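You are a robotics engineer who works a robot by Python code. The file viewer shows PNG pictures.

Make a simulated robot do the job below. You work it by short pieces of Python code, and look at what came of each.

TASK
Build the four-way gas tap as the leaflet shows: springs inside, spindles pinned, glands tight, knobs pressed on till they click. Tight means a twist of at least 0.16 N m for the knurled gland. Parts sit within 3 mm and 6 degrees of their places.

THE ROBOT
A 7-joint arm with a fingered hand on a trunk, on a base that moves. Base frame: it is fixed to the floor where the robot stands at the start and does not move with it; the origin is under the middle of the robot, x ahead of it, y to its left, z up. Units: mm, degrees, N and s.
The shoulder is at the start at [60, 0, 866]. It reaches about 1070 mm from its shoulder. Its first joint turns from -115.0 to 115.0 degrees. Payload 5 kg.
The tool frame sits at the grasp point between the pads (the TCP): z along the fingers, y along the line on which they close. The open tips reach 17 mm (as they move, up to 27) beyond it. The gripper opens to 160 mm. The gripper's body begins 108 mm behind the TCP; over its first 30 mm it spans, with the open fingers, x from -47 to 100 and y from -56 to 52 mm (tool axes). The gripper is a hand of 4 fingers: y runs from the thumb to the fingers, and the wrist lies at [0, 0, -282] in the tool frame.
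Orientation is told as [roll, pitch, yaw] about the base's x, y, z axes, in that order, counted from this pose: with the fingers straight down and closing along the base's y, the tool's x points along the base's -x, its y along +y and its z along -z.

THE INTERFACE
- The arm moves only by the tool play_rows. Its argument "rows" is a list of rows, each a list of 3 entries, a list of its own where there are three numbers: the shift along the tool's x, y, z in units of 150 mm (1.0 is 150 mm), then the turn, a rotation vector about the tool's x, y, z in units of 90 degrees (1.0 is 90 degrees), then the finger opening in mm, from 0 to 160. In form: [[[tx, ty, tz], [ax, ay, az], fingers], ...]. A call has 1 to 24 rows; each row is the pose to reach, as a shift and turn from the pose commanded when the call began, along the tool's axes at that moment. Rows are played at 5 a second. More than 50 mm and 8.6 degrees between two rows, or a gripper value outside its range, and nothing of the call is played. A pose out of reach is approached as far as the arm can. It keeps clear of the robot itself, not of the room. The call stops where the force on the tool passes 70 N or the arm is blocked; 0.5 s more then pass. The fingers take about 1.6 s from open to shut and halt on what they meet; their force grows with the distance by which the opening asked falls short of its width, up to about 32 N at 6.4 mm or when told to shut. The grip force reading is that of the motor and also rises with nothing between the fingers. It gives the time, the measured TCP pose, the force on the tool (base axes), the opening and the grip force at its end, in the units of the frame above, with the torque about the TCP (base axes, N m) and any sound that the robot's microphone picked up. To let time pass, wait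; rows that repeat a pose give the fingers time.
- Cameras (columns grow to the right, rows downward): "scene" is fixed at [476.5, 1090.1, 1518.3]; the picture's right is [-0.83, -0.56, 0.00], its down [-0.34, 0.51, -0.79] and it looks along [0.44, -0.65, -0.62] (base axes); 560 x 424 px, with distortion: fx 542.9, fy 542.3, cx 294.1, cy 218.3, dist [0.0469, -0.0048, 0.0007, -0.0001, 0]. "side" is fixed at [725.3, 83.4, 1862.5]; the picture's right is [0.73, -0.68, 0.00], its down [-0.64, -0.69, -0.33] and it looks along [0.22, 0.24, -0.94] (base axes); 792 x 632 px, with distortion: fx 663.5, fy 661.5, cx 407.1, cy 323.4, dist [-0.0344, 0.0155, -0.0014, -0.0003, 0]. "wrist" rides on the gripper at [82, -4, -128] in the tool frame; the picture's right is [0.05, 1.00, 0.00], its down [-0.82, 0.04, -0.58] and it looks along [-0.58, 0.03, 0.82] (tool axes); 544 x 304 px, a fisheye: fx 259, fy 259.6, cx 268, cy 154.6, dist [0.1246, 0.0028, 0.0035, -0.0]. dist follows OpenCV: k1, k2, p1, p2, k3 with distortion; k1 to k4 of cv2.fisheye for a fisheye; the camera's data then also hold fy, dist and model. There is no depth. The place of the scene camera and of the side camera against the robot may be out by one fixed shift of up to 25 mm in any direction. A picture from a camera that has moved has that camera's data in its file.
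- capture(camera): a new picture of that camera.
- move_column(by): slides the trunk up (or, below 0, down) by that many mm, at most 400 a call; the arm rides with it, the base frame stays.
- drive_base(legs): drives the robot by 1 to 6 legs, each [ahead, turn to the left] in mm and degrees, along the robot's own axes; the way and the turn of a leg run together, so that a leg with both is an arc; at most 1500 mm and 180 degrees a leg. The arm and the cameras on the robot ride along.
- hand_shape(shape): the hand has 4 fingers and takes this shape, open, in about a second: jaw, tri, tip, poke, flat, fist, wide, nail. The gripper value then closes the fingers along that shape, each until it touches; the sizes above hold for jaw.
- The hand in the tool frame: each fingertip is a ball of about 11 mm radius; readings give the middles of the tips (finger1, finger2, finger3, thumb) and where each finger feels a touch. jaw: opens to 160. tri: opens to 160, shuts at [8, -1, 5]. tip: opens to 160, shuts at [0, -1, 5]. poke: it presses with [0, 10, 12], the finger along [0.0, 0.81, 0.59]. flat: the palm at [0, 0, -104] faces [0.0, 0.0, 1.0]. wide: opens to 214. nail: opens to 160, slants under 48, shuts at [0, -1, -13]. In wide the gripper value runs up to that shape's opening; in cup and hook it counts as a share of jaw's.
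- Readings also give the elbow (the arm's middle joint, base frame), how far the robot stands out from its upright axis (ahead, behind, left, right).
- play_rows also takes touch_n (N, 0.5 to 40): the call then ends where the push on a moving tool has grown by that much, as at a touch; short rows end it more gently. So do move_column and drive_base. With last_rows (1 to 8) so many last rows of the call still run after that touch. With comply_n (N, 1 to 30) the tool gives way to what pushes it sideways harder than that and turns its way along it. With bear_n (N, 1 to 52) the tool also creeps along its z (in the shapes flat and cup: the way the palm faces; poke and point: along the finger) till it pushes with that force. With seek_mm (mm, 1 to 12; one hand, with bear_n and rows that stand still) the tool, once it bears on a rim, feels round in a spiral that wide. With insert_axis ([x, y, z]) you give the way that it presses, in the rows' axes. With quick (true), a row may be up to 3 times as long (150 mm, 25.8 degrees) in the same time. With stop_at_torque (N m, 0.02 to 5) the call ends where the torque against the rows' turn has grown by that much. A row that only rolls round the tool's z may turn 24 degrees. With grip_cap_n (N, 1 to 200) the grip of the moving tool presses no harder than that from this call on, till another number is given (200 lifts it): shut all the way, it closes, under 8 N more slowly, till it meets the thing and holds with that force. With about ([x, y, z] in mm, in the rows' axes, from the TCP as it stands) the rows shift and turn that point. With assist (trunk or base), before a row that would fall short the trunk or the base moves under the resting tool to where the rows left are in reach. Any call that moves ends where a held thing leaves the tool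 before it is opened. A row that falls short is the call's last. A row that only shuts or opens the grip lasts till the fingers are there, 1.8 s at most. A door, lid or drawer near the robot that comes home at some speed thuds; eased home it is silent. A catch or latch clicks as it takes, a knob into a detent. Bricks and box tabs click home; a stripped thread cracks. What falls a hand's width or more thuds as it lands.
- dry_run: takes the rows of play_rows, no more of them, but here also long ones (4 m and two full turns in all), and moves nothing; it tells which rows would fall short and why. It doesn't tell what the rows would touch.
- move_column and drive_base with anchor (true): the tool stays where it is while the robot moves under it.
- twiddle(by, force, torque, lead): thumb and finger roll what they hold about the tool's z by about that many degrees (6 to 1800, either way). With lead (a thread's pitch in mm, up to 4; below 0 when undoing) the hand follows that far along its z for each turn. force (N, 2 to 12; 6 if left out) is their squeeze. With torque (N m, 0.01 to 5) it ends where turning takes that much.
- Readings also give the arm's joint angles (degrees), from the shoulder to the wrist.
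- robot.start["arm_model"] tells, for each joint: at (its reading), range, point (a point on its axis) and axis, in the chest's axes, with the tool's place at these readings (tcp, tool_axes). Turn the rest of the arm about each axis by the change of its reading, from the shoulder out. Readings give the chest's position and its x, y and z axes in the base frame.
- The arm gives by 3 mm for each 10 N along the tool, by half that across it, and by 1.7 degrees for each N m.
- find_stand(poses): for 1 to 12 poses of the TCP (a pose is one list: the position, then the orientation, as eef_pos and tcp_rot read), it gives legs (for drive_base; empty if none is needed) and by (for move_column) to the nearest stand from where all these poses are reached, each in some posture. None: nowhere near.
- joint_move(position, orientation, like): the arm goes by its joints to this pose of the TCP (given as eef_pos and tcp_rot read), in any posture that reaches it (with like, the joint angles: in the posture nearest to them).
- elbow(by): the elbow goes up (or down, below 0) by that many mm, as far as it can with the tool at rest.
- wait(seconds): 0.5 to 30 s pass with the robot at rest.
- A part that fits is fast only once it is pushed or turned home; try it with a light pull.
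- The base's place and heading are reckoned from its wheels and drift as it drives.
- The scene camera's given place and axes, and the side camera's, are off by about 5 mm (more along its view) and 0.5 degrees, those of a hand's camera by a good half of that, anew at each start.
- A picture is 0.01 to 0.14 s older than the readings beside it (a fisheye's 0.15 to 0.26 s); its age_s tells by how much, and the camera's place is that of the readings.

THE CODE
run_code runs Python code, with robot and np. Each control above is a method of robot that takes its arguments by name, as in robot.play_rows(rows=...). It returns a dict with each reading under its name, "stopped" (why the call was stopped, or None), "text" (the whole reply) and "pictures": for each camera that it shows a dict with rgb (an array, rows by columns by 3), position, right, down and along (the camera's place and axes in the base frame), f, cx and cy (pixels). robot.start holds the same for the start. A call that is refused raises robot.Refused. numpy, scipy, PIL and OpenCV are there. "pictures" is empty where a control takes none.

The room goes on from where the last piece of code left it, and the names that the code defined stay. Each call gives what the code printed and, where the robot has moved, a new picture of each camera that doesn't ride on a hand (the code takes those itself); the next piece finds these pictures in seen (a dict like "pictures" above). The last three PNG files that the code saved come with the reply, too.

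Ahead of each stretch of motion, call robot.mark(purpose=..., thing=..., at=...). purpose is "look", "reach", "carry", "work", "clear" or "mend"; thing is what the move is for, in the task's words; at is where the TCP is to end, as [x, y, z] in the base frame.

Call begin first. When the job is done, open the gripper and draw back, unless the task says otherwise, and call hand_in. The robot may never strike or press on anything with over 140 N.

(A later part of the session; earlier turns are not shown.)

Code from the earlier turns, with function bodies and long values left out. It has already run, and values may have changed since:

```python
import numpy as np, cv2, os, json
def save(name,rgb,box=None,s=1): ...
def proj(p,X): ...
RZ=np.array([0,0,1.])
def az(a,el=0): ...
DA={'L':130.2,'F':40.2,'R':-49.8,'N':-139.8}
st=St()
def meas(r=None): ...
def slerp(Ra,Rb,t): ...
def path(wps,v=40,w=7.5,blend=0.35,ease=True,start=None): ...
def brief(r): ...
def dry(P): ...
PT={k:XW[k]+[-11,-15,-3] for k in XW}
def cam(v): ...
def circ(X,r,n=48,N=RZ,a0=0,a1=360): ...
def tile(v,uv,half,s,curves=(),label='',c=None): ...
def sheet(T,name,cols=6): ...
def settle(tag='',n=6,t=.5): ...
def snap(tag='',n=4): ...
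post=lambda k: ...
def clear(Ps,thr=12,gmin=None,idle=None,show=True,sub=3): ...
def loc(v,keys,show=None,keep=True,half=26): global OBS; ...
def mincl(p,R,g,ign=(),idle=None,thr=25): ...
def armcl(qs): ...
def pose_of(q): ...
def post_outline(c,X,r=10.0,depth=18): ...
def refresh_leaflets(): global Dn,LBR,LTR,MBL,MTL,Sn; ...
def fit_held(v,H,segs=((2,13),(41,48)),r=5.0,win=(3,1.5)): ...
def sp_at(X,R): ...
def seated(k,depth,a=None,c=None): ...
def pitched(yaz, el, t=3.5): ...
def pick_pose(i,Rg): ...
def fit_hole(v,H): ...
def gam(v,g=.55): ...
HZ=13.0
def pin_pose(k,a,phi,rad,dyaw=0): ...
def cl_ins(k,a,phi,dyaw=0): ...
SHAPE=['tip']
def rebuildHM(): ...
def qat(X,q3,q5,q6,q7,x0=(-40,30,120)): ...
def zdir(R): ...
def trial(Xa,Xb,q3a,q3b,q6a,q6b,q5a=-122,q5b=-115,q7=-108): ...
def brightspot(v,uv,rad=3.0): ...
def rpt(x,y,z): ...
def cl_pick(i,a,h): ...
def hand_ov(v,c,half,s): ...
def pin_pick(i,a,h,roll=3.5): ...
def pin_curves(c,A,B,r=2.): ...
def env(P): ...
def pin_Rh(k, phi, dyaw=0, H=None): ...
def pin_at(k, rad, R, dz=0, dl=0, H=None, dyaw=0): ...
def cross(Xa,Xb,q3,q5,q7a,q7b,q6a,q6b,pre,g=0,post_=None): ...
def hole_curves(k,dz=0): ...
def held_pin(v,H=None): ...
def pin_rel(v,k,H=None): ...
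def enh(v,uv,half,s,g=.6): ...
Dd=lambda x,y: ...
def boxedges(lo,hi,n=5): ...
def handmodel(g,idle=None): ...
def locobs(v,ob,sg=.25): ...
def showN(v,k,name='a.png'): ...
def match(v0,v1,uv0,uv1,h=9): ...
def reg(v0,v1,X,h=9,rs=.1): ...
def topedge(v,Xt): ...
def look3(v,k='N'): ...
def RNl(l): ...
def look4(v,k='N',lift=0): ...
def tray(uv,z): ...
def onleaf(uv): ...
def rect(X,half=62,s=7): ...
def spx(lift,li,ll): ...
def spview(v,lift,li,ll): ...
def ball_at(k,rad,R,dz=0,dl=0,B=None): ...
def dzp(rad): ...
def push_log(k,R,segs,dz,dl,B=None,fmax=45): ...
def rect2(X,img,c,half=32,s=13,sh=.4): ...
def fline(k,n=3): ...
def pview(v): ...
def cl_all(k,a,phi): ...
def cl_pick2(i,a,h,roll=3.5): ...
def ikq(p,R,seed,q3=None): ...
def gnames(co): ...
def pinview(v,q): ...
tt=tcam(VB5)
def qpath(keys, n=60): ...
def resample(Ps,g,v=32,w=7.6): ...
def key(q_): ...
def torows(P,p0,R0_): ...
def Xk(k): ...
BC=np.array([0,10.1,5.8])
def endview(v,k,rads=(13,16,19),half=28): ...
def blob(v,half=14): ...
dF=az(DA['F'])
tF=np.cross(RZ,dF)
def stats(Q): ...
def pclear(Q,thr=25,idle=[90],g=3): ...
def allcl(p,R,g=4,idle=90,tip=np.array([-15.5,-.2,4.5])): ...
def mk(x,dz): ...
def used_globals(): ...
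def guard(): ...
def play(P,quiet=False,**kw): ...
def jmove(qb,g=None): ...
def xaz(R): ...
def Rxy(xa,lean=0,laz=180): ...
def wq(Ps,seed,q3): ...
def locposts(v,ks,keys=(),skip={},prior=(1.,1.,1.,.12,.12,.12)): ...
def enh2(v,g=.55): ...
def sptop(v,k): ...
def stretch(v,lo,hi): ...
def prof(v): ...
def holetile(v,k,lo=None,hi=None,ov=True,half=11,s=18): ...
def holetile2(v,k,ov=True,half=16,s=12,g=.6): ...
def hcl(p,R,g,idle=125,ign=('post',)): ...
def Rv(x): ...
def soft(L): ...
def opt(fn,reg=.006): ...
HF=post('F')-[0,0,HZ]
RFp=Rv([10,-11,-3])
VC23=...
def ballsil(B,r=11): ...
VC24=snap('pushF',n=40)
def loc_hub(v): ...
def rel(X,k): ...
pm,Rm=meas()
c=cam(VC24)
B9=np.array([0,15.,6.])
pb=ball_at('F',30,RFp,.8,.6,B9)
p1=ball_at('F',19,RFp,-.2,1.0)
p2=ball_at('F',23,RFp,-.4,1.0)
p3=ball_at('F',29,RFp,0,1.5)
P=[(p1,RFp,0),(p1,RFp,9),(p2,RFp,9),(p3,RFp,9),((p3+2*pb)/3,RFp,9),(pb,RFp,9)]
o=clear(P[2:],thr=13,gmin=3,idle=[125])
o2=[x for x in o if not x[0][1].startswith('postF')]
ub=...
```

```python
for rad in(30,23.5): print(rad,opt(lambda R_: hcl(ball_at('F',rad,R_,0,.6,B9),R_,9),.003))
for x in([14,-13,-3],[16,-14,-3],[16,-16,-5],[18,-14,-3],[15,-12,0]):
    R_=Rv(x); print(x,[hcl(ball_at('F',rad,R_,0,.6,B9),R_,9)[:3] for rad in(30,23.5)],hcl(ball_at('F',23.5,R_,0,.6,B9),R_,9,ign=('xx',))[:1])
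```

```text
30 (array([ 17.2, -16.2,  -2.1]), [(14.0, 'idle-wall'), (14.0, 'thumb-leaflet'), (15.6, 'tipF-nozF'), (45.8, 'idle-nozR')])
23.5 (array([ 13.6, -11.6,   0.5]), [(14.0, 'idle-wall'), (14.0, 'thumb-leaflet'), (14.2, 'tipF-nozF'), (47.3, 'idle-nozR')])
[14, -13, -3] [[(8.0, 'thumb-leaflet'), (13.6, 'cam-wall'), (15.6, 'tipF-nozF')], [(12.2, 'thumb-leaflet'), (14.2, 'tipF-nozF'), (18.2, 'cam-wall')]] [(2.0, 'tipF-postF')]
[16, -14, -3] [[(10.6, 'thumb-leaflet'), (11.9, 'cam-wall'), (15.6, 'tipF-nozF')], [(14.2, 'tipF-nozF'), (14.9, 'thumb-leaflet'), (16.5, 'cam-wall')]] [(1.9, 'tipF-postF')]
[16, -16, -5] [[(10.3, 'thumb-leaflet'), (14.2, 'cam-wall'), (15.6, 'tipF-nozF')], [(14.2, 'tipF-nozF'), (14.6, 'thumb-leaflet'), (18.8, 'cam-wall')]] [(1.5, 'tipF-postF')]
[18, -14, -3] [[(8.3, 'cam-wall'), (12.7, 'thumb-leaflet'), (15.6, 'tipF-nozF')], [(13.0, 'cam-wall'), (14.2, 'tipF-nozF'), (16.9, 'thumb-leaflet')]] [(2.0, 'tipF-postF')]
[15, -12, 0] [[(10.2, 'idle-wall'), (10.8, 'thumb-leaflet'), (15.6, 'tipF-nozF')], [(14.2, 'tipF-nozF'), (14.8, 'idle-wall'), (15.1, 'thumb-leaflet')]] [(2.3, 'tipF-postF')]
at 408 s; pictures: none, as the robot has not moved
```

```python
RFq=Rv([16,-14.5,-2.5]); pb=ball_at('F',30,RFq,.8,.6,B9)
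R1=slerp(RFp,RFq,.35); R2=slerp(RFp,RFq,.8)
p1=ball_at('F',19,RFp,-.2,1.0)
P=[(p1,RFp,0),(p1,RFp,9),(ball_at('F',23,R1,-.6,0),R1,9),(ball_at('F',29,R2,0,-2.5,B9),R2,9),(ball_at('F',30,RFq,.6,0,B9),RFq,9),(pb,RFq,9)]
o=clear(P[2:],thr=13,gmin=3,idle=[125]); o2=[x for x in o if not x[0][1].startswith('postF')]
if o2[0][1][0]>4.5:
    r=play(P)
    VC25=settle('behindF2',n=30); brief(st.r)
    pp,RR=loc(VC25,['hub'],None,keep=False); print(rel(pp+RR@B9,'F'))
    ub=proj(tt,[-6,8,4])[0]
    sheet([tile(stretch(VC25,5,110),ub,36,8,[ballsil(B9),B9[None]],c=tt)]+endview(VC25,'F')[:1],'t.png',2); sheet([sptop(v,'F') for v in(VC23,VC25)],'l.png',3)
```

```text
clear: tipF-postF -3.4@0, fing-postF 4.5@0, tipT-postF 8.0@0, thumb-leaflet 11.3@3, tipF-nozF 12.2@0, cam-wall 12.6@1
err [-1.64 -0.82  0.95] 0.45
clock: 410.0 | eef_pos: [1064.0, 412.2, 882.3] | tcp_rot: [-16.1, 14.1, -142.3] | force: [0.4, -0.3, 0.1] | moment: [-0.03, 0.0, 0.02] | grip_width: 8.6 | finger_force: 0.1 | fingertips: [[29.4, 14.6, 5.8], [0.3, 16.6, 6.9], [-30.0, 123.6, -13.3], [0.5, -16.3, 4.2]] | joint angles: [22.1, 44.6, 23.7, 94.4, -7.6, 53.8, 22.6] | joints allow a turn about the tool's z of: [240.0, -230.0]
clock: 410.5 | eef_pos: [1063.9, 412.3, 882.2] | tcp_rot: [-16.2, 14.1, -142.3] | force: [-0.5, 0.1, 0.3] | mean force: [0.19, -0.27, -0.12] | moment: [-0.01, 0.01, 0.03] | grip_width: 8.3 | finger_force: 0.2 | fingertips: [[29.4, 14.6, 5.8], [-0.3, 15.4, 7.0], [-30.0, 123.6, -13.3], [0.5, -16.3, 4.2]] | joint angles: [22.1, 44.6, 23.7, 94.4, -7.6, 53.8, 22.6]
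loc behindF2 dv [ 0.62 -0.27 -0.25  0.   -0.01  0.01] true-cmd [-0.81 -0.93  0.4 ] [-0.21  0.35 -0.18] res [ 0.03 -0.01] [('hub', np.float64(14.12), 48)]
[28.7  0.4  1.2]
ball [28.48  5.07  2.68]
at 410 s; pictures: scene, side, t.png, l.png
```

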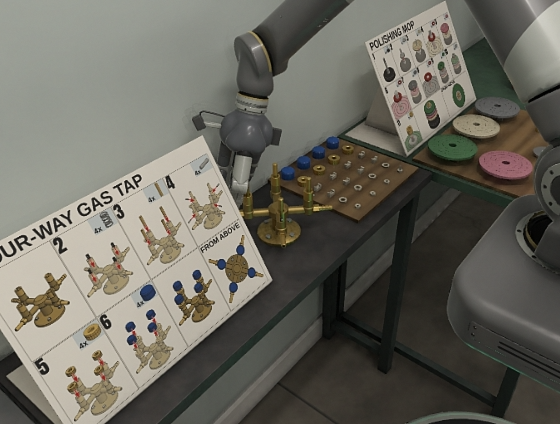

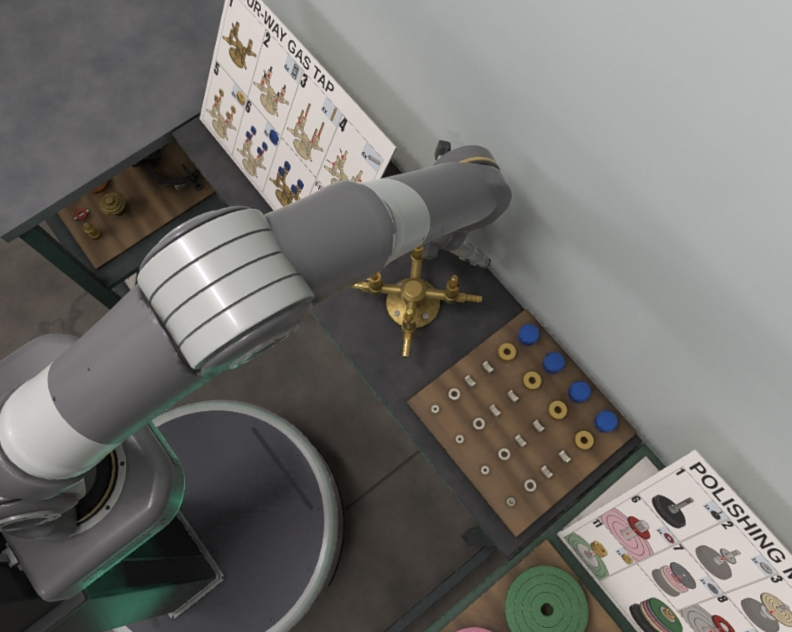

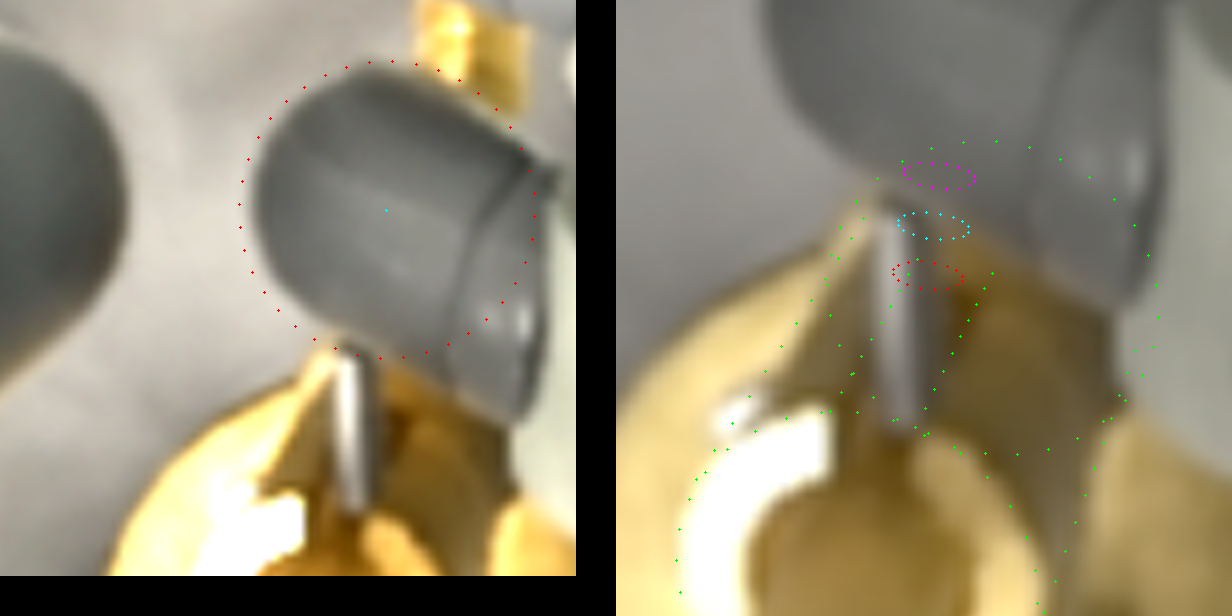

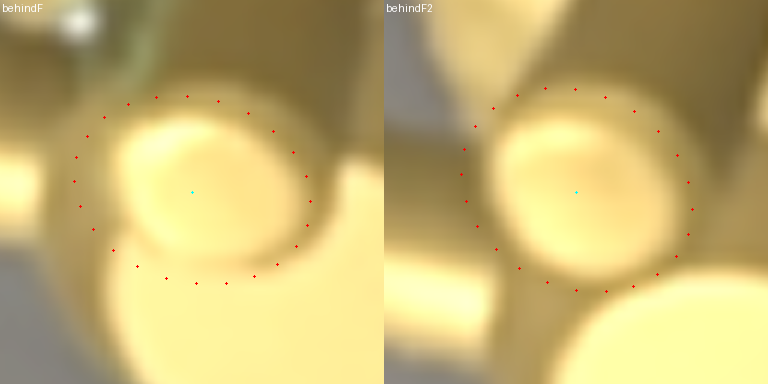

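```python
robot.mark(purpose='work',thing='pin 3, pressing it home',at=[float(x) for x in ball_at('F',22,RFq,B=B9)])
def pushrows(k,R,W,B,v=1.7,g=9):
    guard(); P=path([(ball_at(k,a,R,z,l,B),R,g) for a,z,l in W],v=v,blend=.2,ease=False)
    r=robot.play_rows(rows=torows(P,st.p,st.R)); st.r=r; st.p=P[-1][0]; st.R=R; st.g=g
    pm,Rm=meas(r); F=np.array(r['force']); d=az(DA[k])
    print('ball',rel(pm+Rm@B,k),'F',np.round([F@d,F@np.cross(RZ,d),F[2]],1),'touch',[None if t is None else rel(pm+Rm@np.array(t,float),k).tolist() for t in (r.get('touch') or [])],r['fingertips'][1],r['stopped'],[l for l in r['text'].split('\n') if 'heard' in l]); return r
r=pushrows('F',RFq,[(29.5,.8,1.9),(27.5,.8,2.0),(24,1.1,1.6),(19.5,1.4,1.1)],B9)
VC26=snap('pushF2',n=20); sheet(endview(VC26,'F',(13,16)),'t.png',2)
```

```text
ball [23.6  2.8  1.4] F [13.3 -0.7 -1.2] touch [None, [16.4, 0.2, 1.2], None, None] [-0.6, 17.5, 5.7] None []
ball [23.84  7.04  3.56]
at 412 s; pictures: scene, side, t.png
```

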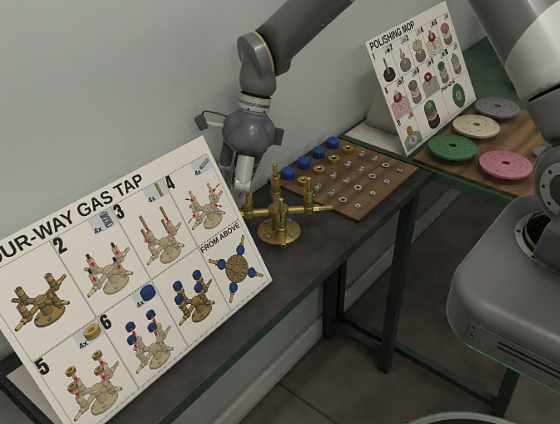

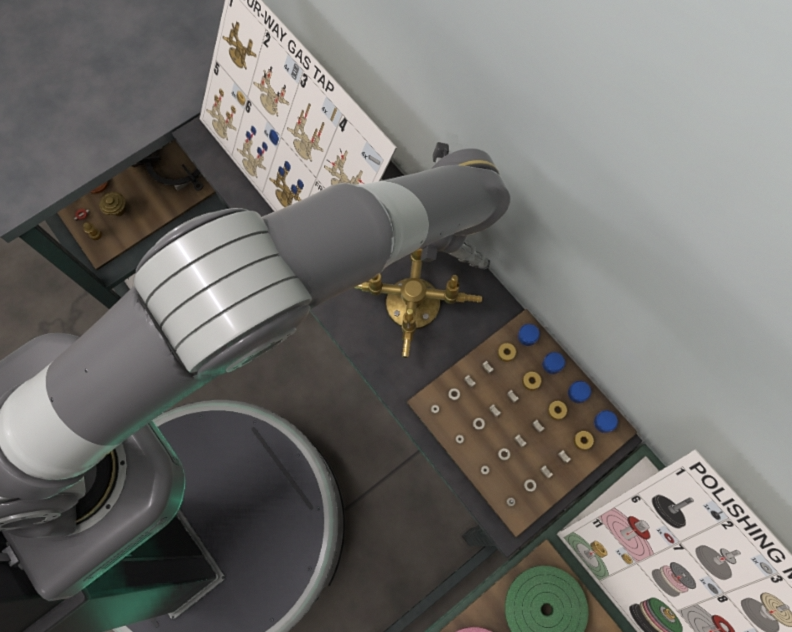

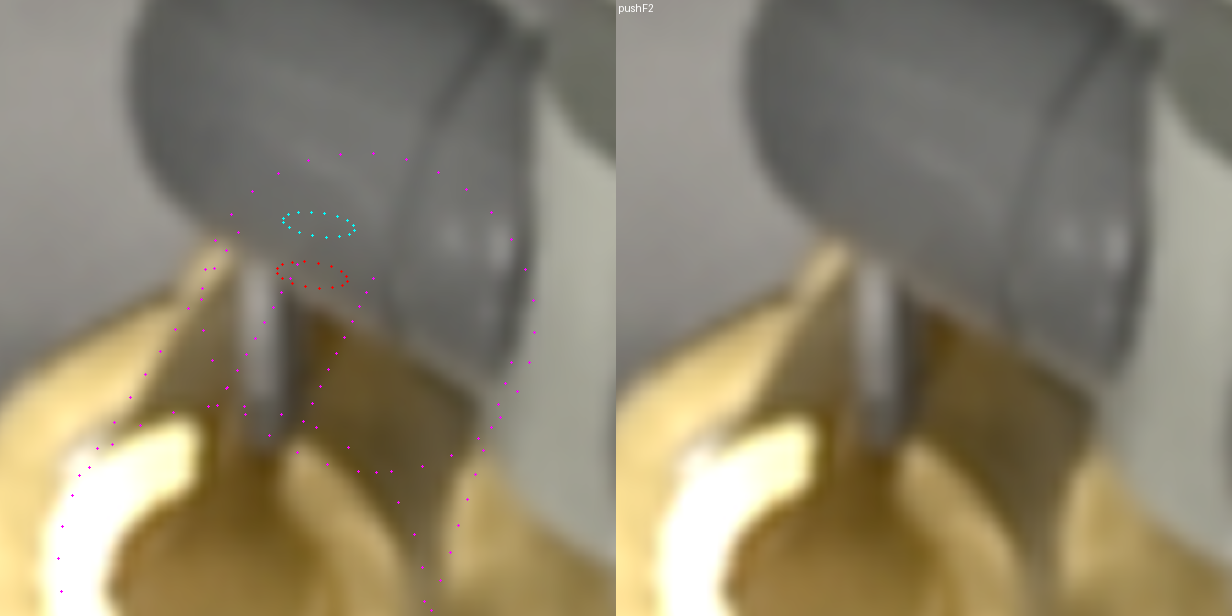

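```python
r=pushrows('F',RFq,[(19.3,.7,-.7),(18.3,.6,-1.0)],B9,v=1.0)
r=robot.wait(seconds=.5); st.r=r; F=np.array(r['mean force']); print(np.round([F@dF,F@tF,F[2]],2),[l for l in r['text'].split('\n') if 'heard' in l])
VC27=snap('pushF3',n=20); pp,RR=loc(VC27,['hub'],None,keep=False); sheet(endview(VC27,'F',(13,16)),'t.png',2); sheet([sptop(v,'F') for v in(VC25,VC26,VC27)],'l.png',3)
```

```text
ball [25.1 -0.1  1.6] F [16.4 -0.4 -0.8] touch [None, [18.5, -0.7, 1.1], None, None] [-0.1, 15.0, 5.8] None []
[14.94 -0.56 -0.6 ] []
loc pushF3 dv [ 0.22 -0.23 -0.06 -0.   -0.    0.01] true-cmd [3.66 4.42 0.66] [ 0.03 -0.08  0.3 ] res [0.02 0.  ] [('hub', np.float64(14.07), 48)]
ball [23.79  4.7   2.77]
at 414 s; pictures: scene, side, t.png, l.png
```

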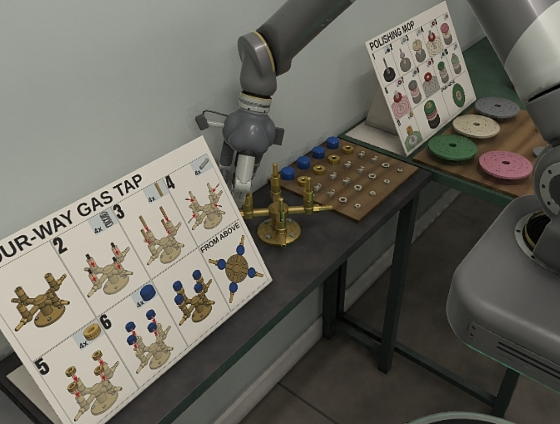

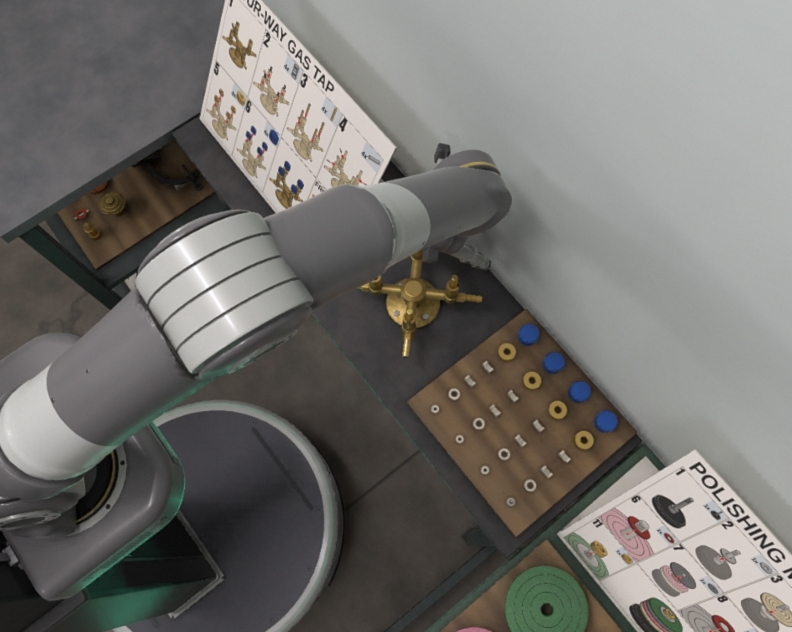

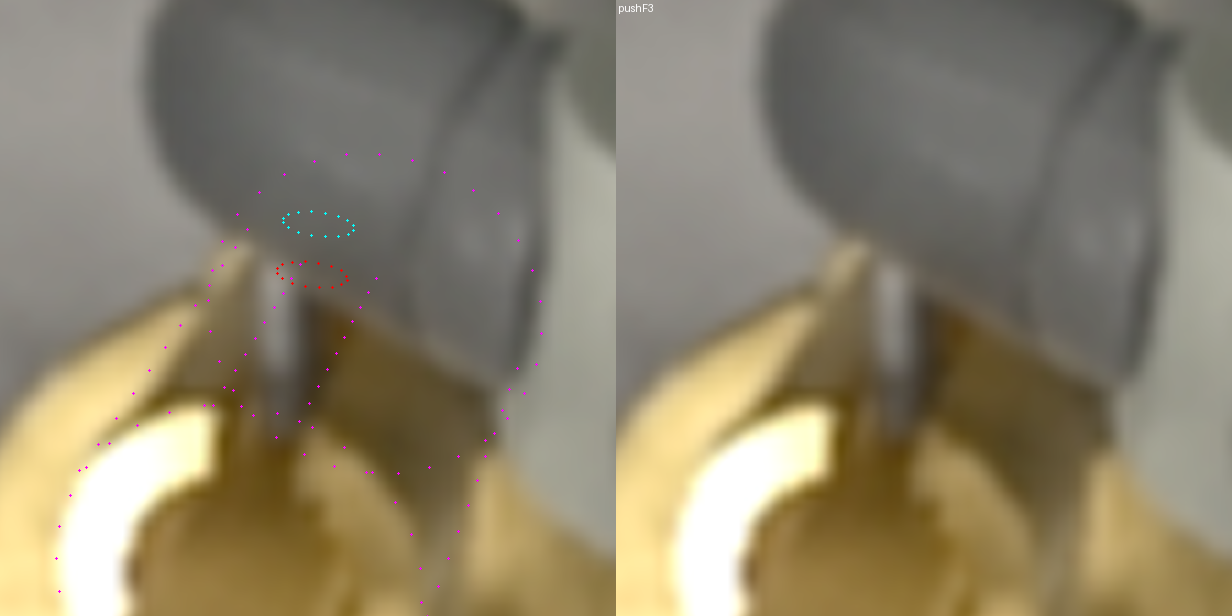

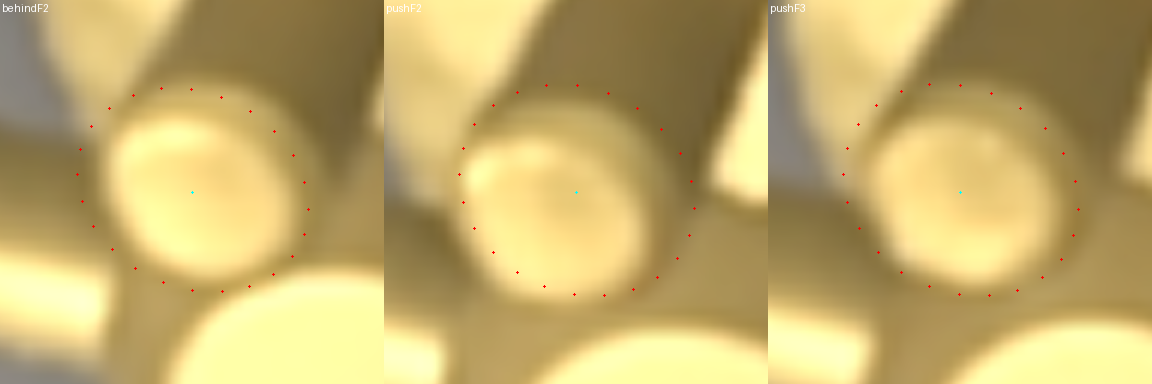

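```python
for x in([16,-14.5,2],[15,-14,3],[14,-14,4],[13,-14,5],[12,-15,6]):
    R_=Rv(x); print(x,hcl(ball_at('F',23.5,R_,0,0,B9),R_,9)[:3])
RFr=Rv([13,-14,4.5])
o=hcl(ball_at('F',23.5,RFr,0,0,B9),RFr,9); print(o[:3])
if o[0][0]>6:
    guard()
    P=[(ball_at('F',a,slerp(RFq,RFr,t),z,l,B9),slerp(RFq,RFr,t),9) for a,z,l,t in((18.3,.5,-1.1,.25),(18.2,.4,-1.2,.5),(17.8,.3,-1.3,.75),(17,.3,-1.4,1),(16,.3,-1.5,1),(15,.3,-1.5,1),(14.2,.3,-1.5,1),(14.2,.3,-1.5,1))]
    r=robot.play_rows(rows=torows(P,st.p,st.R)); st.r=r; st.p,st.R=P[-1][0],RFr; brief(r)
    pm,Rm=meas(r); F=np.array(r['force']); print('ball',rel(pm+Rm@B9,'F'),np.round([F@dF,F@tF,F[2]],1))
    VC28=snap('pushF4',n=20); pp,RR=loc(VC28,['hub'],None,keep=False); sheet(endview(VC28,'F',(13,16)),'t.png',2)
```

```text
[16, -14.5, 2] [(11.1, 'idle-wall'), (14.2, 'tipF-nozF'), (20.2, 'thumb-leaflet')]
[15, -14, 3] [(9.4, 'idle-wall'), (14.2, 'tipF-nozF'), (19.8, 'thumb-leaflet')]
[14, -14, 4] [(7.8, 'idle-wall'), (14.2, 'tipF-nozF'), (19.9, 'thumb-leaflet')]
[13, -14, 5] [(6.2, 'idle-wall'), (14.2, 'tipF-nozF'), (19.9, 'thumb-leaflet')]
[12, -15, 6] [(4.8, 'idle-wall'), (14.2, 'tipF-nozF'), (20.8, 'thumb-leaflet')]
[(7.0, 'idle-wall'), (14.2, 'tipF-nozF'), (19.4, 'thumb-leaflet')]
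clock: 415.4 | eef_pos: [1056.9, 404.5, 880.0] | tcp_rot: [-11.9, 14.9, -134.2] | force: [10.9, 8.6, 0.1] | moment: [0.06, -0.11, 0.23] | grip_width: 9.2 | finger_force: 0.0 | fingertips: [[29.4, 14.6, 5.8], [0.1, 15.0, 6.2], [-30.0, 123.6, -13.3], [0.5, -16.3, 4.2]] | touch: [-, [-7.1, 14.8, 4.3], -, -] | joint angles: [22.8, 43.0, 24.4, 97.1, -9.7, 51.2, 17.6] | joints allow a turn about the tool's z of: [250.0, -220.0] | heard: snap
ball [19.5 -0.6  0.4] [13.9 -0.4  0.1]
loc pushF4 dv [-0.02 -0.1   0.06 -0.    0.    0.  ] true-cmd [3.31 4.17 0.18] [-0.06 -0.25  0.3 ] res [0.   0.01] [('hub', np.float64(14.01), 48)]
ball [18.72  4.25  1.7 ]
at 415 s; pictures: scene, side, t.png
```

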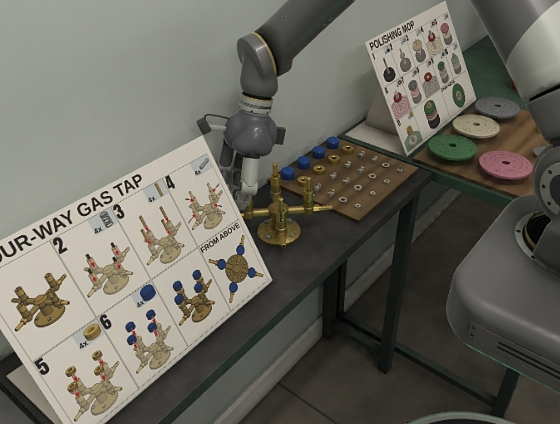

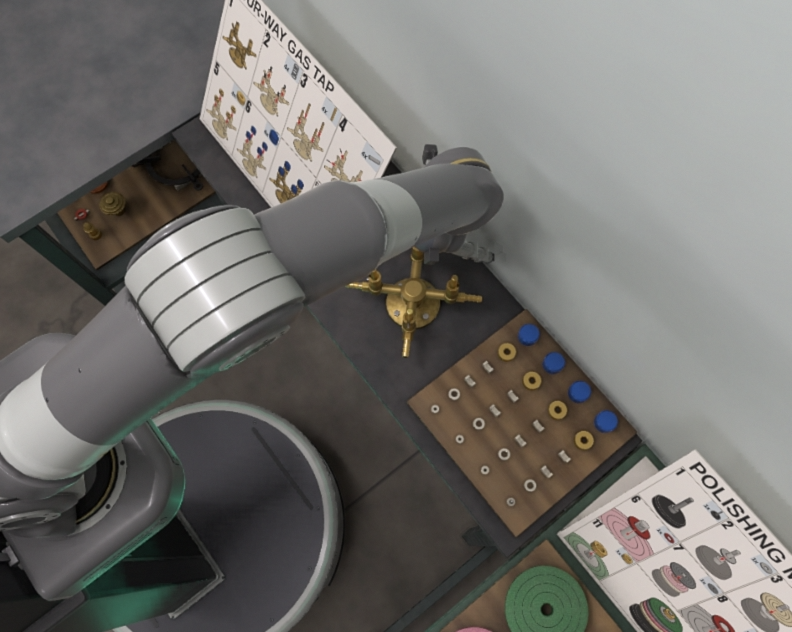

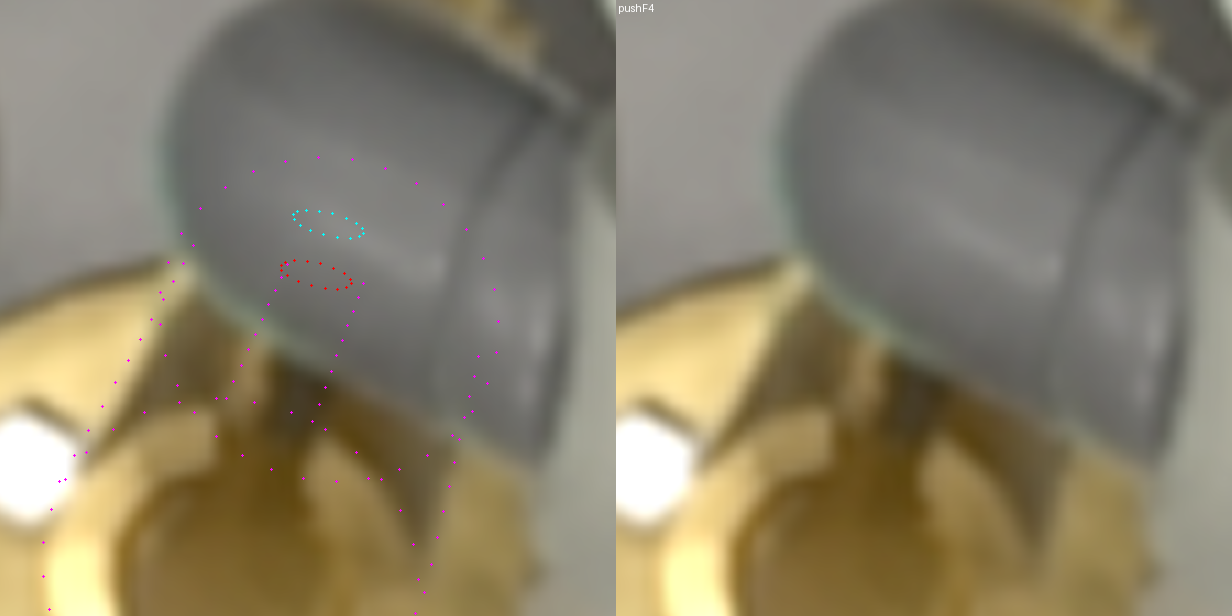

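```python
for a in(-74,-78,-82):
    for phi in(-18,-24,-30,-36):
        print(a,phi,cl_all('R',a,phi))
for a in(-82,-79,-76):
    for h in(110,114,118,124):
        for roll in(0,2,4):
            p_,R_=pin_pick(4,a,h,roll); q_,e=ikq(p_,R_,[-20,81,-28,130,-155,87,-75],-28)
            L_=sorted(hcl(p_,R_,12,125,ign=('pin4',))[:2]+hcl(p_,R_,4,90,ign=('pin4',))[:2]); print(a,h,roll,np.round(q_).astype(int),L_[:3])
```

```text
-74 -18 [(5.1, 'f1-nozR'), (1.2, 'cam-wall'), (5.3, 'f1-nozR'), (-0.2, 'cam-wall'), (-4.2, 'cam-wall'), (-4.2, 'cam-wall'), (2.9, 'cam-wall')]
-74 -24 [(3.9, 'f1-nozR'), (6.5, 'f1-nozR'), (3.9, 'f1-nozR'), (7.4, 'f1-nozR'), (3.7, 'cam-wall'), (3.7, 'cam-wall'), (5.4, 'f1-nozR')]
-74 -30 [(2.9, 'f1-nozR'), (5.6, 'f1-nozR'), (2.5, 'f1-nozR'), (6.3, 'f1-nozR'), (7.8, 'f1-nozR'), (8.6, 'f1-nozR'), (5.3, 'f1-nozR')]
-74 -36 [(2.1, 'f1-nozR'), (4.9, 'f1-nozR'), (1.4, 'f1-nozR'), (5.4, 'f1-nozR'), (7.6, 'f1-nozR'), (8.6, 'f1-nozR'), (5.4, 'f1-nozR')]
-78 -18 [(7.1, 'f1-nozR'), (8.7, 'cam-wall'), (7.4, 'f1-nozR'), (7.3, 'cam-wall'), (3.2, 'cam-wall'), (3.2, 'cam-wall'), (7.7, 'f1-nozR')]
-78 -24 [(6.0, 'f1-nozR'), (8.6, 'f1-nozR'), (5.9, 'f1-nozR'), (9.5, 'f1-nozR'), (10.1, 'f1-nozR'), (10.6, 'f1-nozR'), (7.4, 'f1-nozR')]
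-78 -30 [(4.6, 'thumb-postR'), (7.6, 'f1-nozR'), (4.5, 'f1-nozR'), (8.3, 'f1-nozR'), (9.6, 'f1-nozR'), (10.4, 'f1-nozR'), (7.2, 'f1-nozR')]
-78 -36 [(2.9, 'thumb-postR'), (6.8, 'f1-nozR'), (2.9, 'thumb-postR'), (7.3, 'f1-nozR'), (9.3, 'f1-nozR'), (10.3, 'f1-nozR'), (7.0, 'f1-nozR')]
-82 -18 [(7.5, 'thumb-postR'), (11.7, 'f1-nozR'), (7.5, 'thumb-postR'), (12.7, 'f1-nozR'), (10.9, 'cam-wall'), (10.9, 'cam-wall'), (9.8, 'f1-nozR')]
-82 -24 [(5.3, 'thumb-postR'), (10.6, 'f1-nozR'), (5.3, 'thumb-postR'), (11.4, 'f1-nozR'), (12.0, 'f1-nozR'), (12.5, 'f1-nozR'), (9.4, 'f1-nozR')]
-82 -30 [(3.3, 'thumb-postR'), (9.6, 'f1-nozR'), (3.3, 'thumb-postR'), (10.3, 'f1-nozR'), (11.5, 'f1-nozR'), (11.9, 'tipF-nozR'), (8.4, 'thumb-postR')]
-82 -36 [(1.5, 'thumb-postR'), (8.7, 'f1-nozR'), (1.5, 'thumb-postR'), (9.2, 'f1-nozR'), (11.1, 'f1-nozR'), (11.3, 'tipF-nozR'), (6.1, 'thumb-postR')]
-82 110 0 [ -13   78  -28  122 -141   75  -83] [(-14.7, 'box-table'), (-14.7, 'box-table'), (0.1, 'body-board')]
-82 110 2 [ -13   78  -28  121 -141   75  -85] [(-13.6, 'box-table'), (-13.6, 'box-table'), (-0.3, 'body-board')]
-82 110 4 [ -14   78  -28  121 -140   75  -87] [(-12.5, 'box-table'), (-12.5, 'box-table'), (-1.6, 'thumb-cup3')]
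-82 114 0 [ -12   78  -28  123 -149   80  -81] [(-5.9, 'box-table'), (-5.9, 'box-table'), (1.7, 'tipT-cup4')]
-82 114 2 [ -12   78  -28  123 -148   80  -83] [(-4.9, 'box-table'), (-4.9, 'box-table'), (1.3, 'tipT-cup4')]
-82 114 4 [ -12   78  -28  123 -148   79  -86] [(-4.9, 'body-table'), (-4.9, 'body-table'), (0.1, 'thumb-cup3')]
-82 118 0 [ -10   79  -28  125 -157   85  -81] [(-1.1, 'idle-green'), (-0.9, 'body-table'), (-0.9, 'body-table')]
-82 118 2 [ -10   79  -28  125 -156   85  -83] [(-1.6, 'idle-green'), (-1.1, 'body-table'), (-1.1, 'body-table')]
-82 118 4 [ -10   79  -28  125 -155   85  -85] [(-1.7, 'idle-green'), (-1.4, 'body-table'), (-1.4, 'body-table')]
-82 124 0 [  -6   79  -28  126 -169   95  -82] [(-13.3, 'idle-green'), (-7.6, 'idle-green'), (1.1, 'thumb-cup3')]
-82 124 2 [  -6   79  -28  126 -168   94  -84] [(-13.6, 'idle-green'), (-8.2, 'idle-green'), (-0.5, 'thumb-cup3')]
-82 124 4 [  -7   79  -28  126 -167   94  -86] [(-9.1, 'idle-green'), (-8.7, 'idle-green'), (-2.0, 'thumb-cup3')]
-79 110 0 [ -12   75  -28  123 -143   73  -82] [(-14.0, 'box-table'), (-14.0, 'box-table'), (1.7, 'tipT-cup4')]
-79 110 2 [ -13   75  -28  123 -143   72  -85] [(-13.1, 'box-table'), (-13.1, 'box-table'), (1.3, 'tipT-cup4')]
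-79 110 4 [ -13   75  -28  123 -142   72  -87] [(-12.3, 'box-table'), (-12.3, 'box-table'), (0.8, 'thumb-cup3')]
-79 114 0 [ -11   76  -28  125 -151   77  -81] [(-5.1, 'box-table'), (-5.1, 'box-table'), (1.7, 'tipT-cup4')]
-79 114 2 [ -11   75  -28  125 -150   77  -83] [(-4.3, 'box-table'), (-4.3, 'box-table'), (1.3, 'tipT-cup4')]
-79 114 4 [ -11   75  -28  124 -150   76  -85] [(-3.5, 'box-table'), (-3.5, 'box-table'), (0.9, 'tipT-cup4')]
-79 118 0 [  -9   76  -28  126 -159   83  -80] [(0.1, 'idle-green'), (1.7, 'idle-green'), (1.7, 'tipT-cup4')]
-79 118 2 [  -9   76  -28  126 -158   82  -82] [(-0.4, 'idle-green'), (1.1, 'idle-green'), (1.3, 'tipT-cup4')]
-79 118 4 [  -9   76  -28  126 -157   82  -84] [(-0.3, 'idle-green'), (0.7, 'idle-green'), (0.9, 'tipT-cup4')]
-79 124 0 [  -5   77  -28  128 -171   92  -82] [(-12.2, 'idle-green'), (-6.4, 'idle-green'), (1.7, 'tipT-cup4')]
-79 124 2 [  -5   77  -28  128 -170   91  -83] [(-12.3, 'idle-green'), (-7.0, 'idle-green'), (1.3, 'tipT-cup4')]
-79 124 4 [  -6   77  -28  128 -169   91  -85] [(-7.8, 'idle-green'), (-7.5, 'idle-green'), (0.2, 'thumb-cup3')]
-76 110 0 [ -11   72  -28  124 -145   70  -82] [(-10.1, 'box-table'), (-10.1, 'box-table'), (1.7, 'tipT-cup4')]
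-76 110 2 [ -12   72  -28  124 -144   69  -84] [(-10.3, 'box-table'), (-10.3, 'box-table'), (1.3, 'tipT-cup4')]
-76 110 4 [ -12   72  -28  124 -143   69  -87] [(-10.3, 'box-table'), (-10.3, 'box-table'), (0.9, 'tipT-cup4')]
-76 114 0 [ -10   73  -28  126 -153   75  -80] [(-4.1, 'box-table'), (-4.1, 'box-table'), (1.7, 'tipT-cup4')]
-76 114 2 [ -10   73  -28  126 -152   74  -82] [(-3.6, 'box-table'), (-3.6, 'box-table'), (1.3, 'tipT-cup4')]
-76 114 4 [ -10   73  -28  126 -151   73  -85] [(-3.0, 'box-table'), (-3.0, 'box-table'), (0.9, 'tipT-cup4')]
-76 118 0 [  -8   73  -28  128 -161   80  -80] [(1.2, 'idle-green'), (1.7, 'tipT-cup4'), (3.0, 'idle-green')]
-76 118 2 [  -8   73  -28  127 -160   79  -82] [(0.8, 'idle-green'), (1.3, 'tipT-cup4'), (2.4, 'idle-green')]
-76 118 4 [  -8   73  -28  127 -159   79  -84] [(0.9, 'tipT-cup4'), (1.3, 'idle-green'), (2.0, 'idle-green')]
-76 124 0 [  -4   74  -28  129 -173   89  -81] [(-11.2, 'idle-green'), (-5.1, 'idle-green'), (1.7, 'tipT-cup4')]
-76 124 2 [  -4   74  -28  129 -172   88  -83] [(-10.9, 'idle-green'), (-5.8, 'idle-green'), (1.3, 'tipT-cup4')]
-76 124 4 [  -5   74  -28  129 -171   87  -85] [(-6.5, 'idle-green'), (-6.3, 'idle-green'), (0.9, 'tipT-cup4')]
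at 415 s; pictures: none, as the robot has not moved
```

```python
SHAPE[0]='tip'; rebuildHM()
for a in(-66,-70,-74,-78):
    for phi in(-18,-24,-30,-36):
        c_=cl_all('R',a,phi); print(a,phi,min(c_[:4]),min(c_[4:]))
for a in(-76,-73,-70,-67,-64):
    best=[]
    for h in(110,112,114,115,116,117,118,120):
        for roll in(-2,0,2,4,6):
            p_,R_=pin_pick(4,a,h,roll)
            L_=sorted(hcl(p_,R_,12,125,ign=('pin4','cup4'))[:2]+hcl(p_,R_,4,90,ign=('pin4','cup4'))[:2]); best.append((L_[0][0],h,roll,L_[:3]))
    for b in sorted(best,reverse=True)[:3]: print(a,b[1:])
SHAPE[0]='tri'; rebuildHM()
```

```text
-66 -18 (-14.1, 'cam-wall') (-18.1, 'cam-wall')
-66 -24 (-7.6, 'cam-wall') (-11.5, 'cam-wall')
-66 -30 (-1.4, 'cam-wall') (-5.1, 'cam-wall')
-66 -36 (-7.4, 'idle-cradle1') (-5.6, 'idle-cradle1')
-70 -18 (-7.3, 'cam-wall') (-11.3, 'cam-wall')
-70 -24 (-0.2, 'cam-wall') (-4.1, 'cam-wall')
-70 -30 (6.6, 'cam-wall') (2.9, 'cam-wall')
-70 -36 (-5.1, 'idle-cradle1') (-3.5, 'idle-cradle1')
-74 -18 (-0.2, 'cam-wall') (-4.2, 'cam-wall')
-74 -24 (7.5, 'cam-wall') (3.7, 'cam-wall')
-74 -30 (5.9, 'thumb-postR') (9.6, 'tipF-nozR')
-74 -36 (-2.7, 'idle-cradle1') (-1.3, 'idle-cradle1')
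-78 -18 (7.3, 'cam-wall') (3.2, 'cam-wall')
-78 -24 (6.5, 'thumb-postR') (10.3, 'tipF-nozR')
-78 -30 (4.6, 'thumb-postR') (9.6, 'tipF-nozR')
-78 -36 (-0.2, 'idle-cradle1') (1.0, 'idle-cradle1')
-76 (117, 4, [(3.3, 'box-table'), (3.3, 'box-table'), (3.3, 'idle-green')])
-76 (117, 6, [(3.0, 'idle-green'), (3.6, 'tipT-board'), (3.7, 'thumb-cup3')])
-76 (117, 2, [(2.8, 'box-table'), (2.8, 'box-table'), (2.9, 'idle-green')])
-73 (117, -2, [(4.8, 'idle-green'), (4.8, 'tipF-board'), (4.9, 'tipF-board')])
-73 (117, 4, [(4.3, 'tipT-board'), (4.5, 'tipT-board'), (4.7, 'idle-green')])
-73 (117, 0, [(4.3, 'idle-green'), (5.4, 'tipF-board'), (5.4, 'tipF-board')])
-70 (117, 0, [(5.3, 'idle-green'), (5.3, 'tipF-board'), (5.3, 'tipF-board')])
-70 (116, 0, [(5.3, 'tipF-board'), (5.3, 'tipF-board'), (7.5, 'idle-green')])
-70 (115, 0, [(5.3, 'tipF-board'), (5.3, 'tipF-board'), (8.0, 'box-table')])
-67 (117, 0, [(5.3, 'tipF-board'), (5.3, 'tipF-board'), (6.2, 'idle-green')])
-67 (116, 0, [(5.3, 'tipF-board'), (5.3, 'tipF-board'), (8.4, 'idle-green')])
-67 (115, 0, [(5.3, 'tipF-board'), (5.3, 'tipF-board'), (10.6, 'idle-green')])
-64 (117, 0, [(5.2, 'tipF-board'), (5.2, 'tipF-board'), (7.2, 'idle-green')])
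-64 (116, 0, [(5.2, 'tipF-board'), (5.2, 'tipF-board'), (9.3, 'idle-green')])
-64 (115, 0, [(5.2, 'tipF-board'), (5.2, 'tipF-board'), (10.9, 'tipF-table')])
at 415 s; pictures: none, as the robot has not moved
```

```python
qc=np.array(st.r['joint angles'],float)
pk,Rk=pin_pick(4,-75,116.6,1); q=PT['pinh4']
Ru=Rv([13,-15,0]); p1=ball_at('F',23,RFr,.3,-1,B9); pu=ball_at('F',27,Ru,8,-2,B9); pu2=ball_at('F',26,Ru,52,-10,B9)
qu2,e=ikq(pu2,Ru,qc,20); qh,e2=ikq(pk+az(125)*4+[0,0,16],Rk,[-8,73,-28,127,-159,79,-82],-28); print(np.round(qu2),np.round(qh),e,e2)
kmid=((880,120,900),-19,-116,56,-64)
Q=qpath([key(qu2),((990,330,955),8,-40,42,-10),((925,215,935),-8,-82,46,-42),kmid],n=40)
W=[(pu,Ru,9)]+[(*pose_of(q_),9) for q_ in Q]
P=[(p1,RFr,9)]+path(W,v=34,w=8.3,blend=.3,start=(p1,RFr,9)); print(len(P),stats(Q))
o=clear(P[1:],thr=16,gmin=3,idle=[125]); print(armcl(Q[::4])); d=dry(P); print(d[:30])
SHAPE[0]='tip'; pm_,Rm_=pose_of(Q[-1]); print('open hand there',mincl(pm_,Rm_,160,idle=[125],thr=60),np.round(Q[-1]),zdir(Rm_)); SHAPE[0]='tri'
```

```text
[20. 38. 20. 95. -5. 57. 17.] [  -8.   69.  -28.  130. -159.   77.  -82.] 5.6311631624339495e-08 5.248969159136193e-08
31 ('rot', 214, 'len', 355)
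clear: idle-postN -7.4@21, idle-wall -3.9@5, tipF-postF -2.9@0, idle-nozN 1.4@23, f1-postN 2.3@16, fing-postF 6.0@0, tipT-postF 10.6@0, fing-postN 11.6@18, idle-postF 13.1@17, tipF-postN 13.6@18, tipF-nozF 15.7@0, thumb-leaflet 15.7@0
{}
every row is in reach
fingerti
open hand there [('idle-table', 42.9), ('tipF-table', 54.9), ('box-postN', 58.9)] [ -16.   40.  -19.  135. -116.   56.  -64.] [101.  29.]
at 415 s; pictures: scene, side
```

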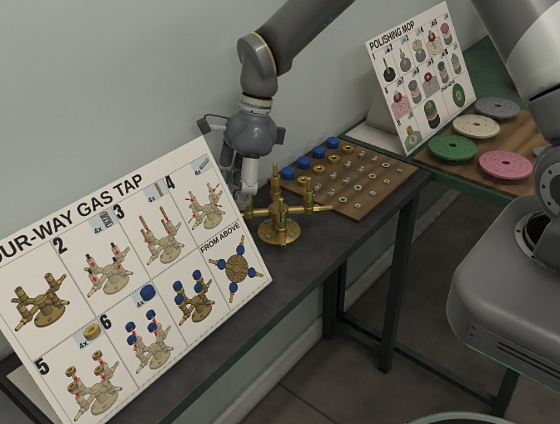

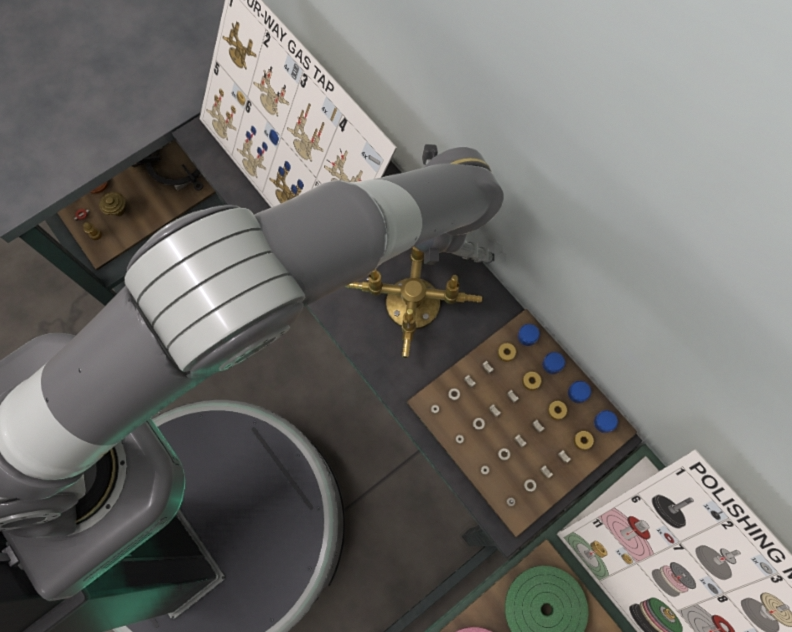

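```python
Ru=Rv([12,-15,-3]); pu=ball_at('F',27,Ru,8,-2,B9); pu2=ball_at('F',24,Ru,54,-8,B9); qu2,e=ikq(pu2,Ru,qc,20)
Q=qpath([key(qu2),((1010,372,965),12,-18,50,12),((955,300,982),2,-50,40,-16),((900,200,955),-10,-88,46,-46),kmid],n=50)
W=[(pu,Ru,9)]+[(*pose_of(q_),9) for q_ in Q]
P=[(p1,RFr,9)]+path(W,v=36,w=8.4,blend=.3,start=(p1,RFr,9)); print(len(P),stats(Q))
o=clear(P[1:],thr=22,gmin=3,idle=[125]); print(armcl(Q[::4])); d=dry(P); print(d[:30])
```

```text
31 ('rot', 218, 'len', 383)
clear: tipF-postF -3.3@0, fing-postF 5.6@0, idle-postN 8.7@21, tipT-postF 10.6@0, idle-wall 11.6@0, thumb-leaflet 14.5@1, tipF-nozF 14.8@0, thumb-postF 18.1@0, cam-wall 20.4@1, f1-wall 21.0@1
{}
every row is in reach
fingerti
at 415 s; pictures: scene, side
```

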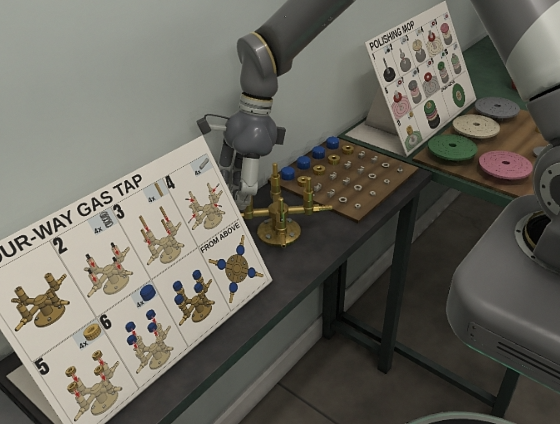

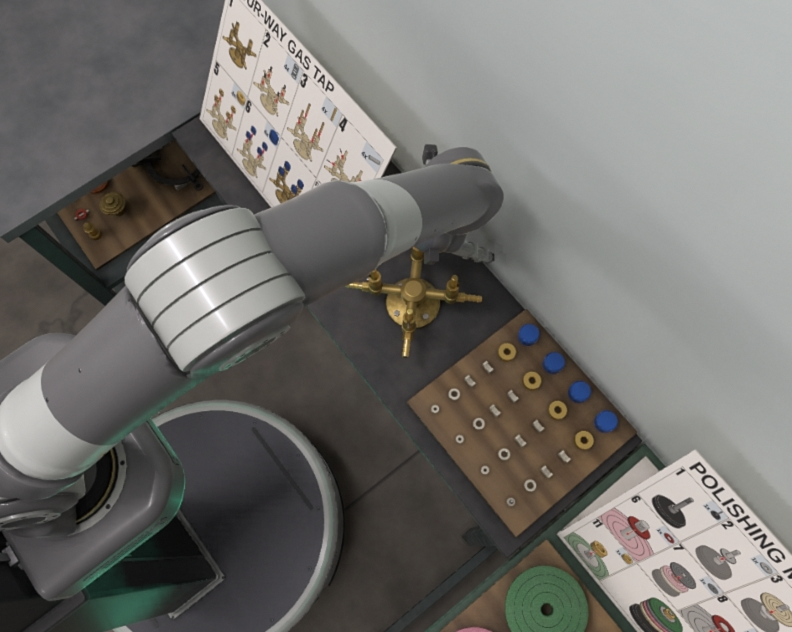

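```python
Q=qpath([key(qu2),((1010,372,965),12,-18,50,12),((950,298,985),2,-50,40,-16),((890,195,962),-10,-88,46,-46),kmid],n=50)
robot.mark(purpose='clear',thing='pin 3',at=[float(x) for x in pu])
r=play([(p1,RFr,9),(ball_at('F',26.5,slerp(RFr,Ru,.7),3,-1.5,B9),slerp(RFr,Ru,.7),9),(pu,Ru,9)],quiet=True)
VC29=snap('homeF',n=16); pp,RR=loc(VC29,['hub'],None,keep=False); sheet(endview(VC29,'F',(12.8,16)),'t.png',2)
P=path([(*pose_of(q_),9) for q_ in Q],v=36,w=8.4,blend=.3)
o=clear(P,thr=20,gmin=3,idle=[125]); d=dry(P); print(len(P),d[:30])
o2=[x for x in o if not x[0][1].startswith('postF')]
robot.mark(purpose='reach',thing='pin 4',at=[float(x) for x in pk])
if 'every row' in d and o2[0][1][0]>9 and o[0][1][0]>2:
    r=play(P)
    if not r['stopped'] and np.linalg.norm(meas()[0]-P[-1][0])<6:
        r=robot.hand_shape(shape='tip'); st.r=r; st.g=160; SHAPE[0]='tip'; rebuildHM(); brief(r)
```

```text
loc homeF dv [ 0.46 -0.7  -0.04 -0.   -0.    0.02] true-cmd [-0.27 -0.74 -0.76] [-0.15  0.34 -0.04] res [0.03 0.01] [('hub', np.float64(14.09), 48)]
ball [26.13  2.38  8.4 ]
clear: tipF-postF 5.4@0, idle-postN 6.9@19, thumb-leaflet 12.2@0, fing-postF 13.9@0, idle-wall 14.7@1, tipT-postF 15.0@1
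29 every row is in reach
fingerti
at 416 s; pictures: scene, side, t.png
```

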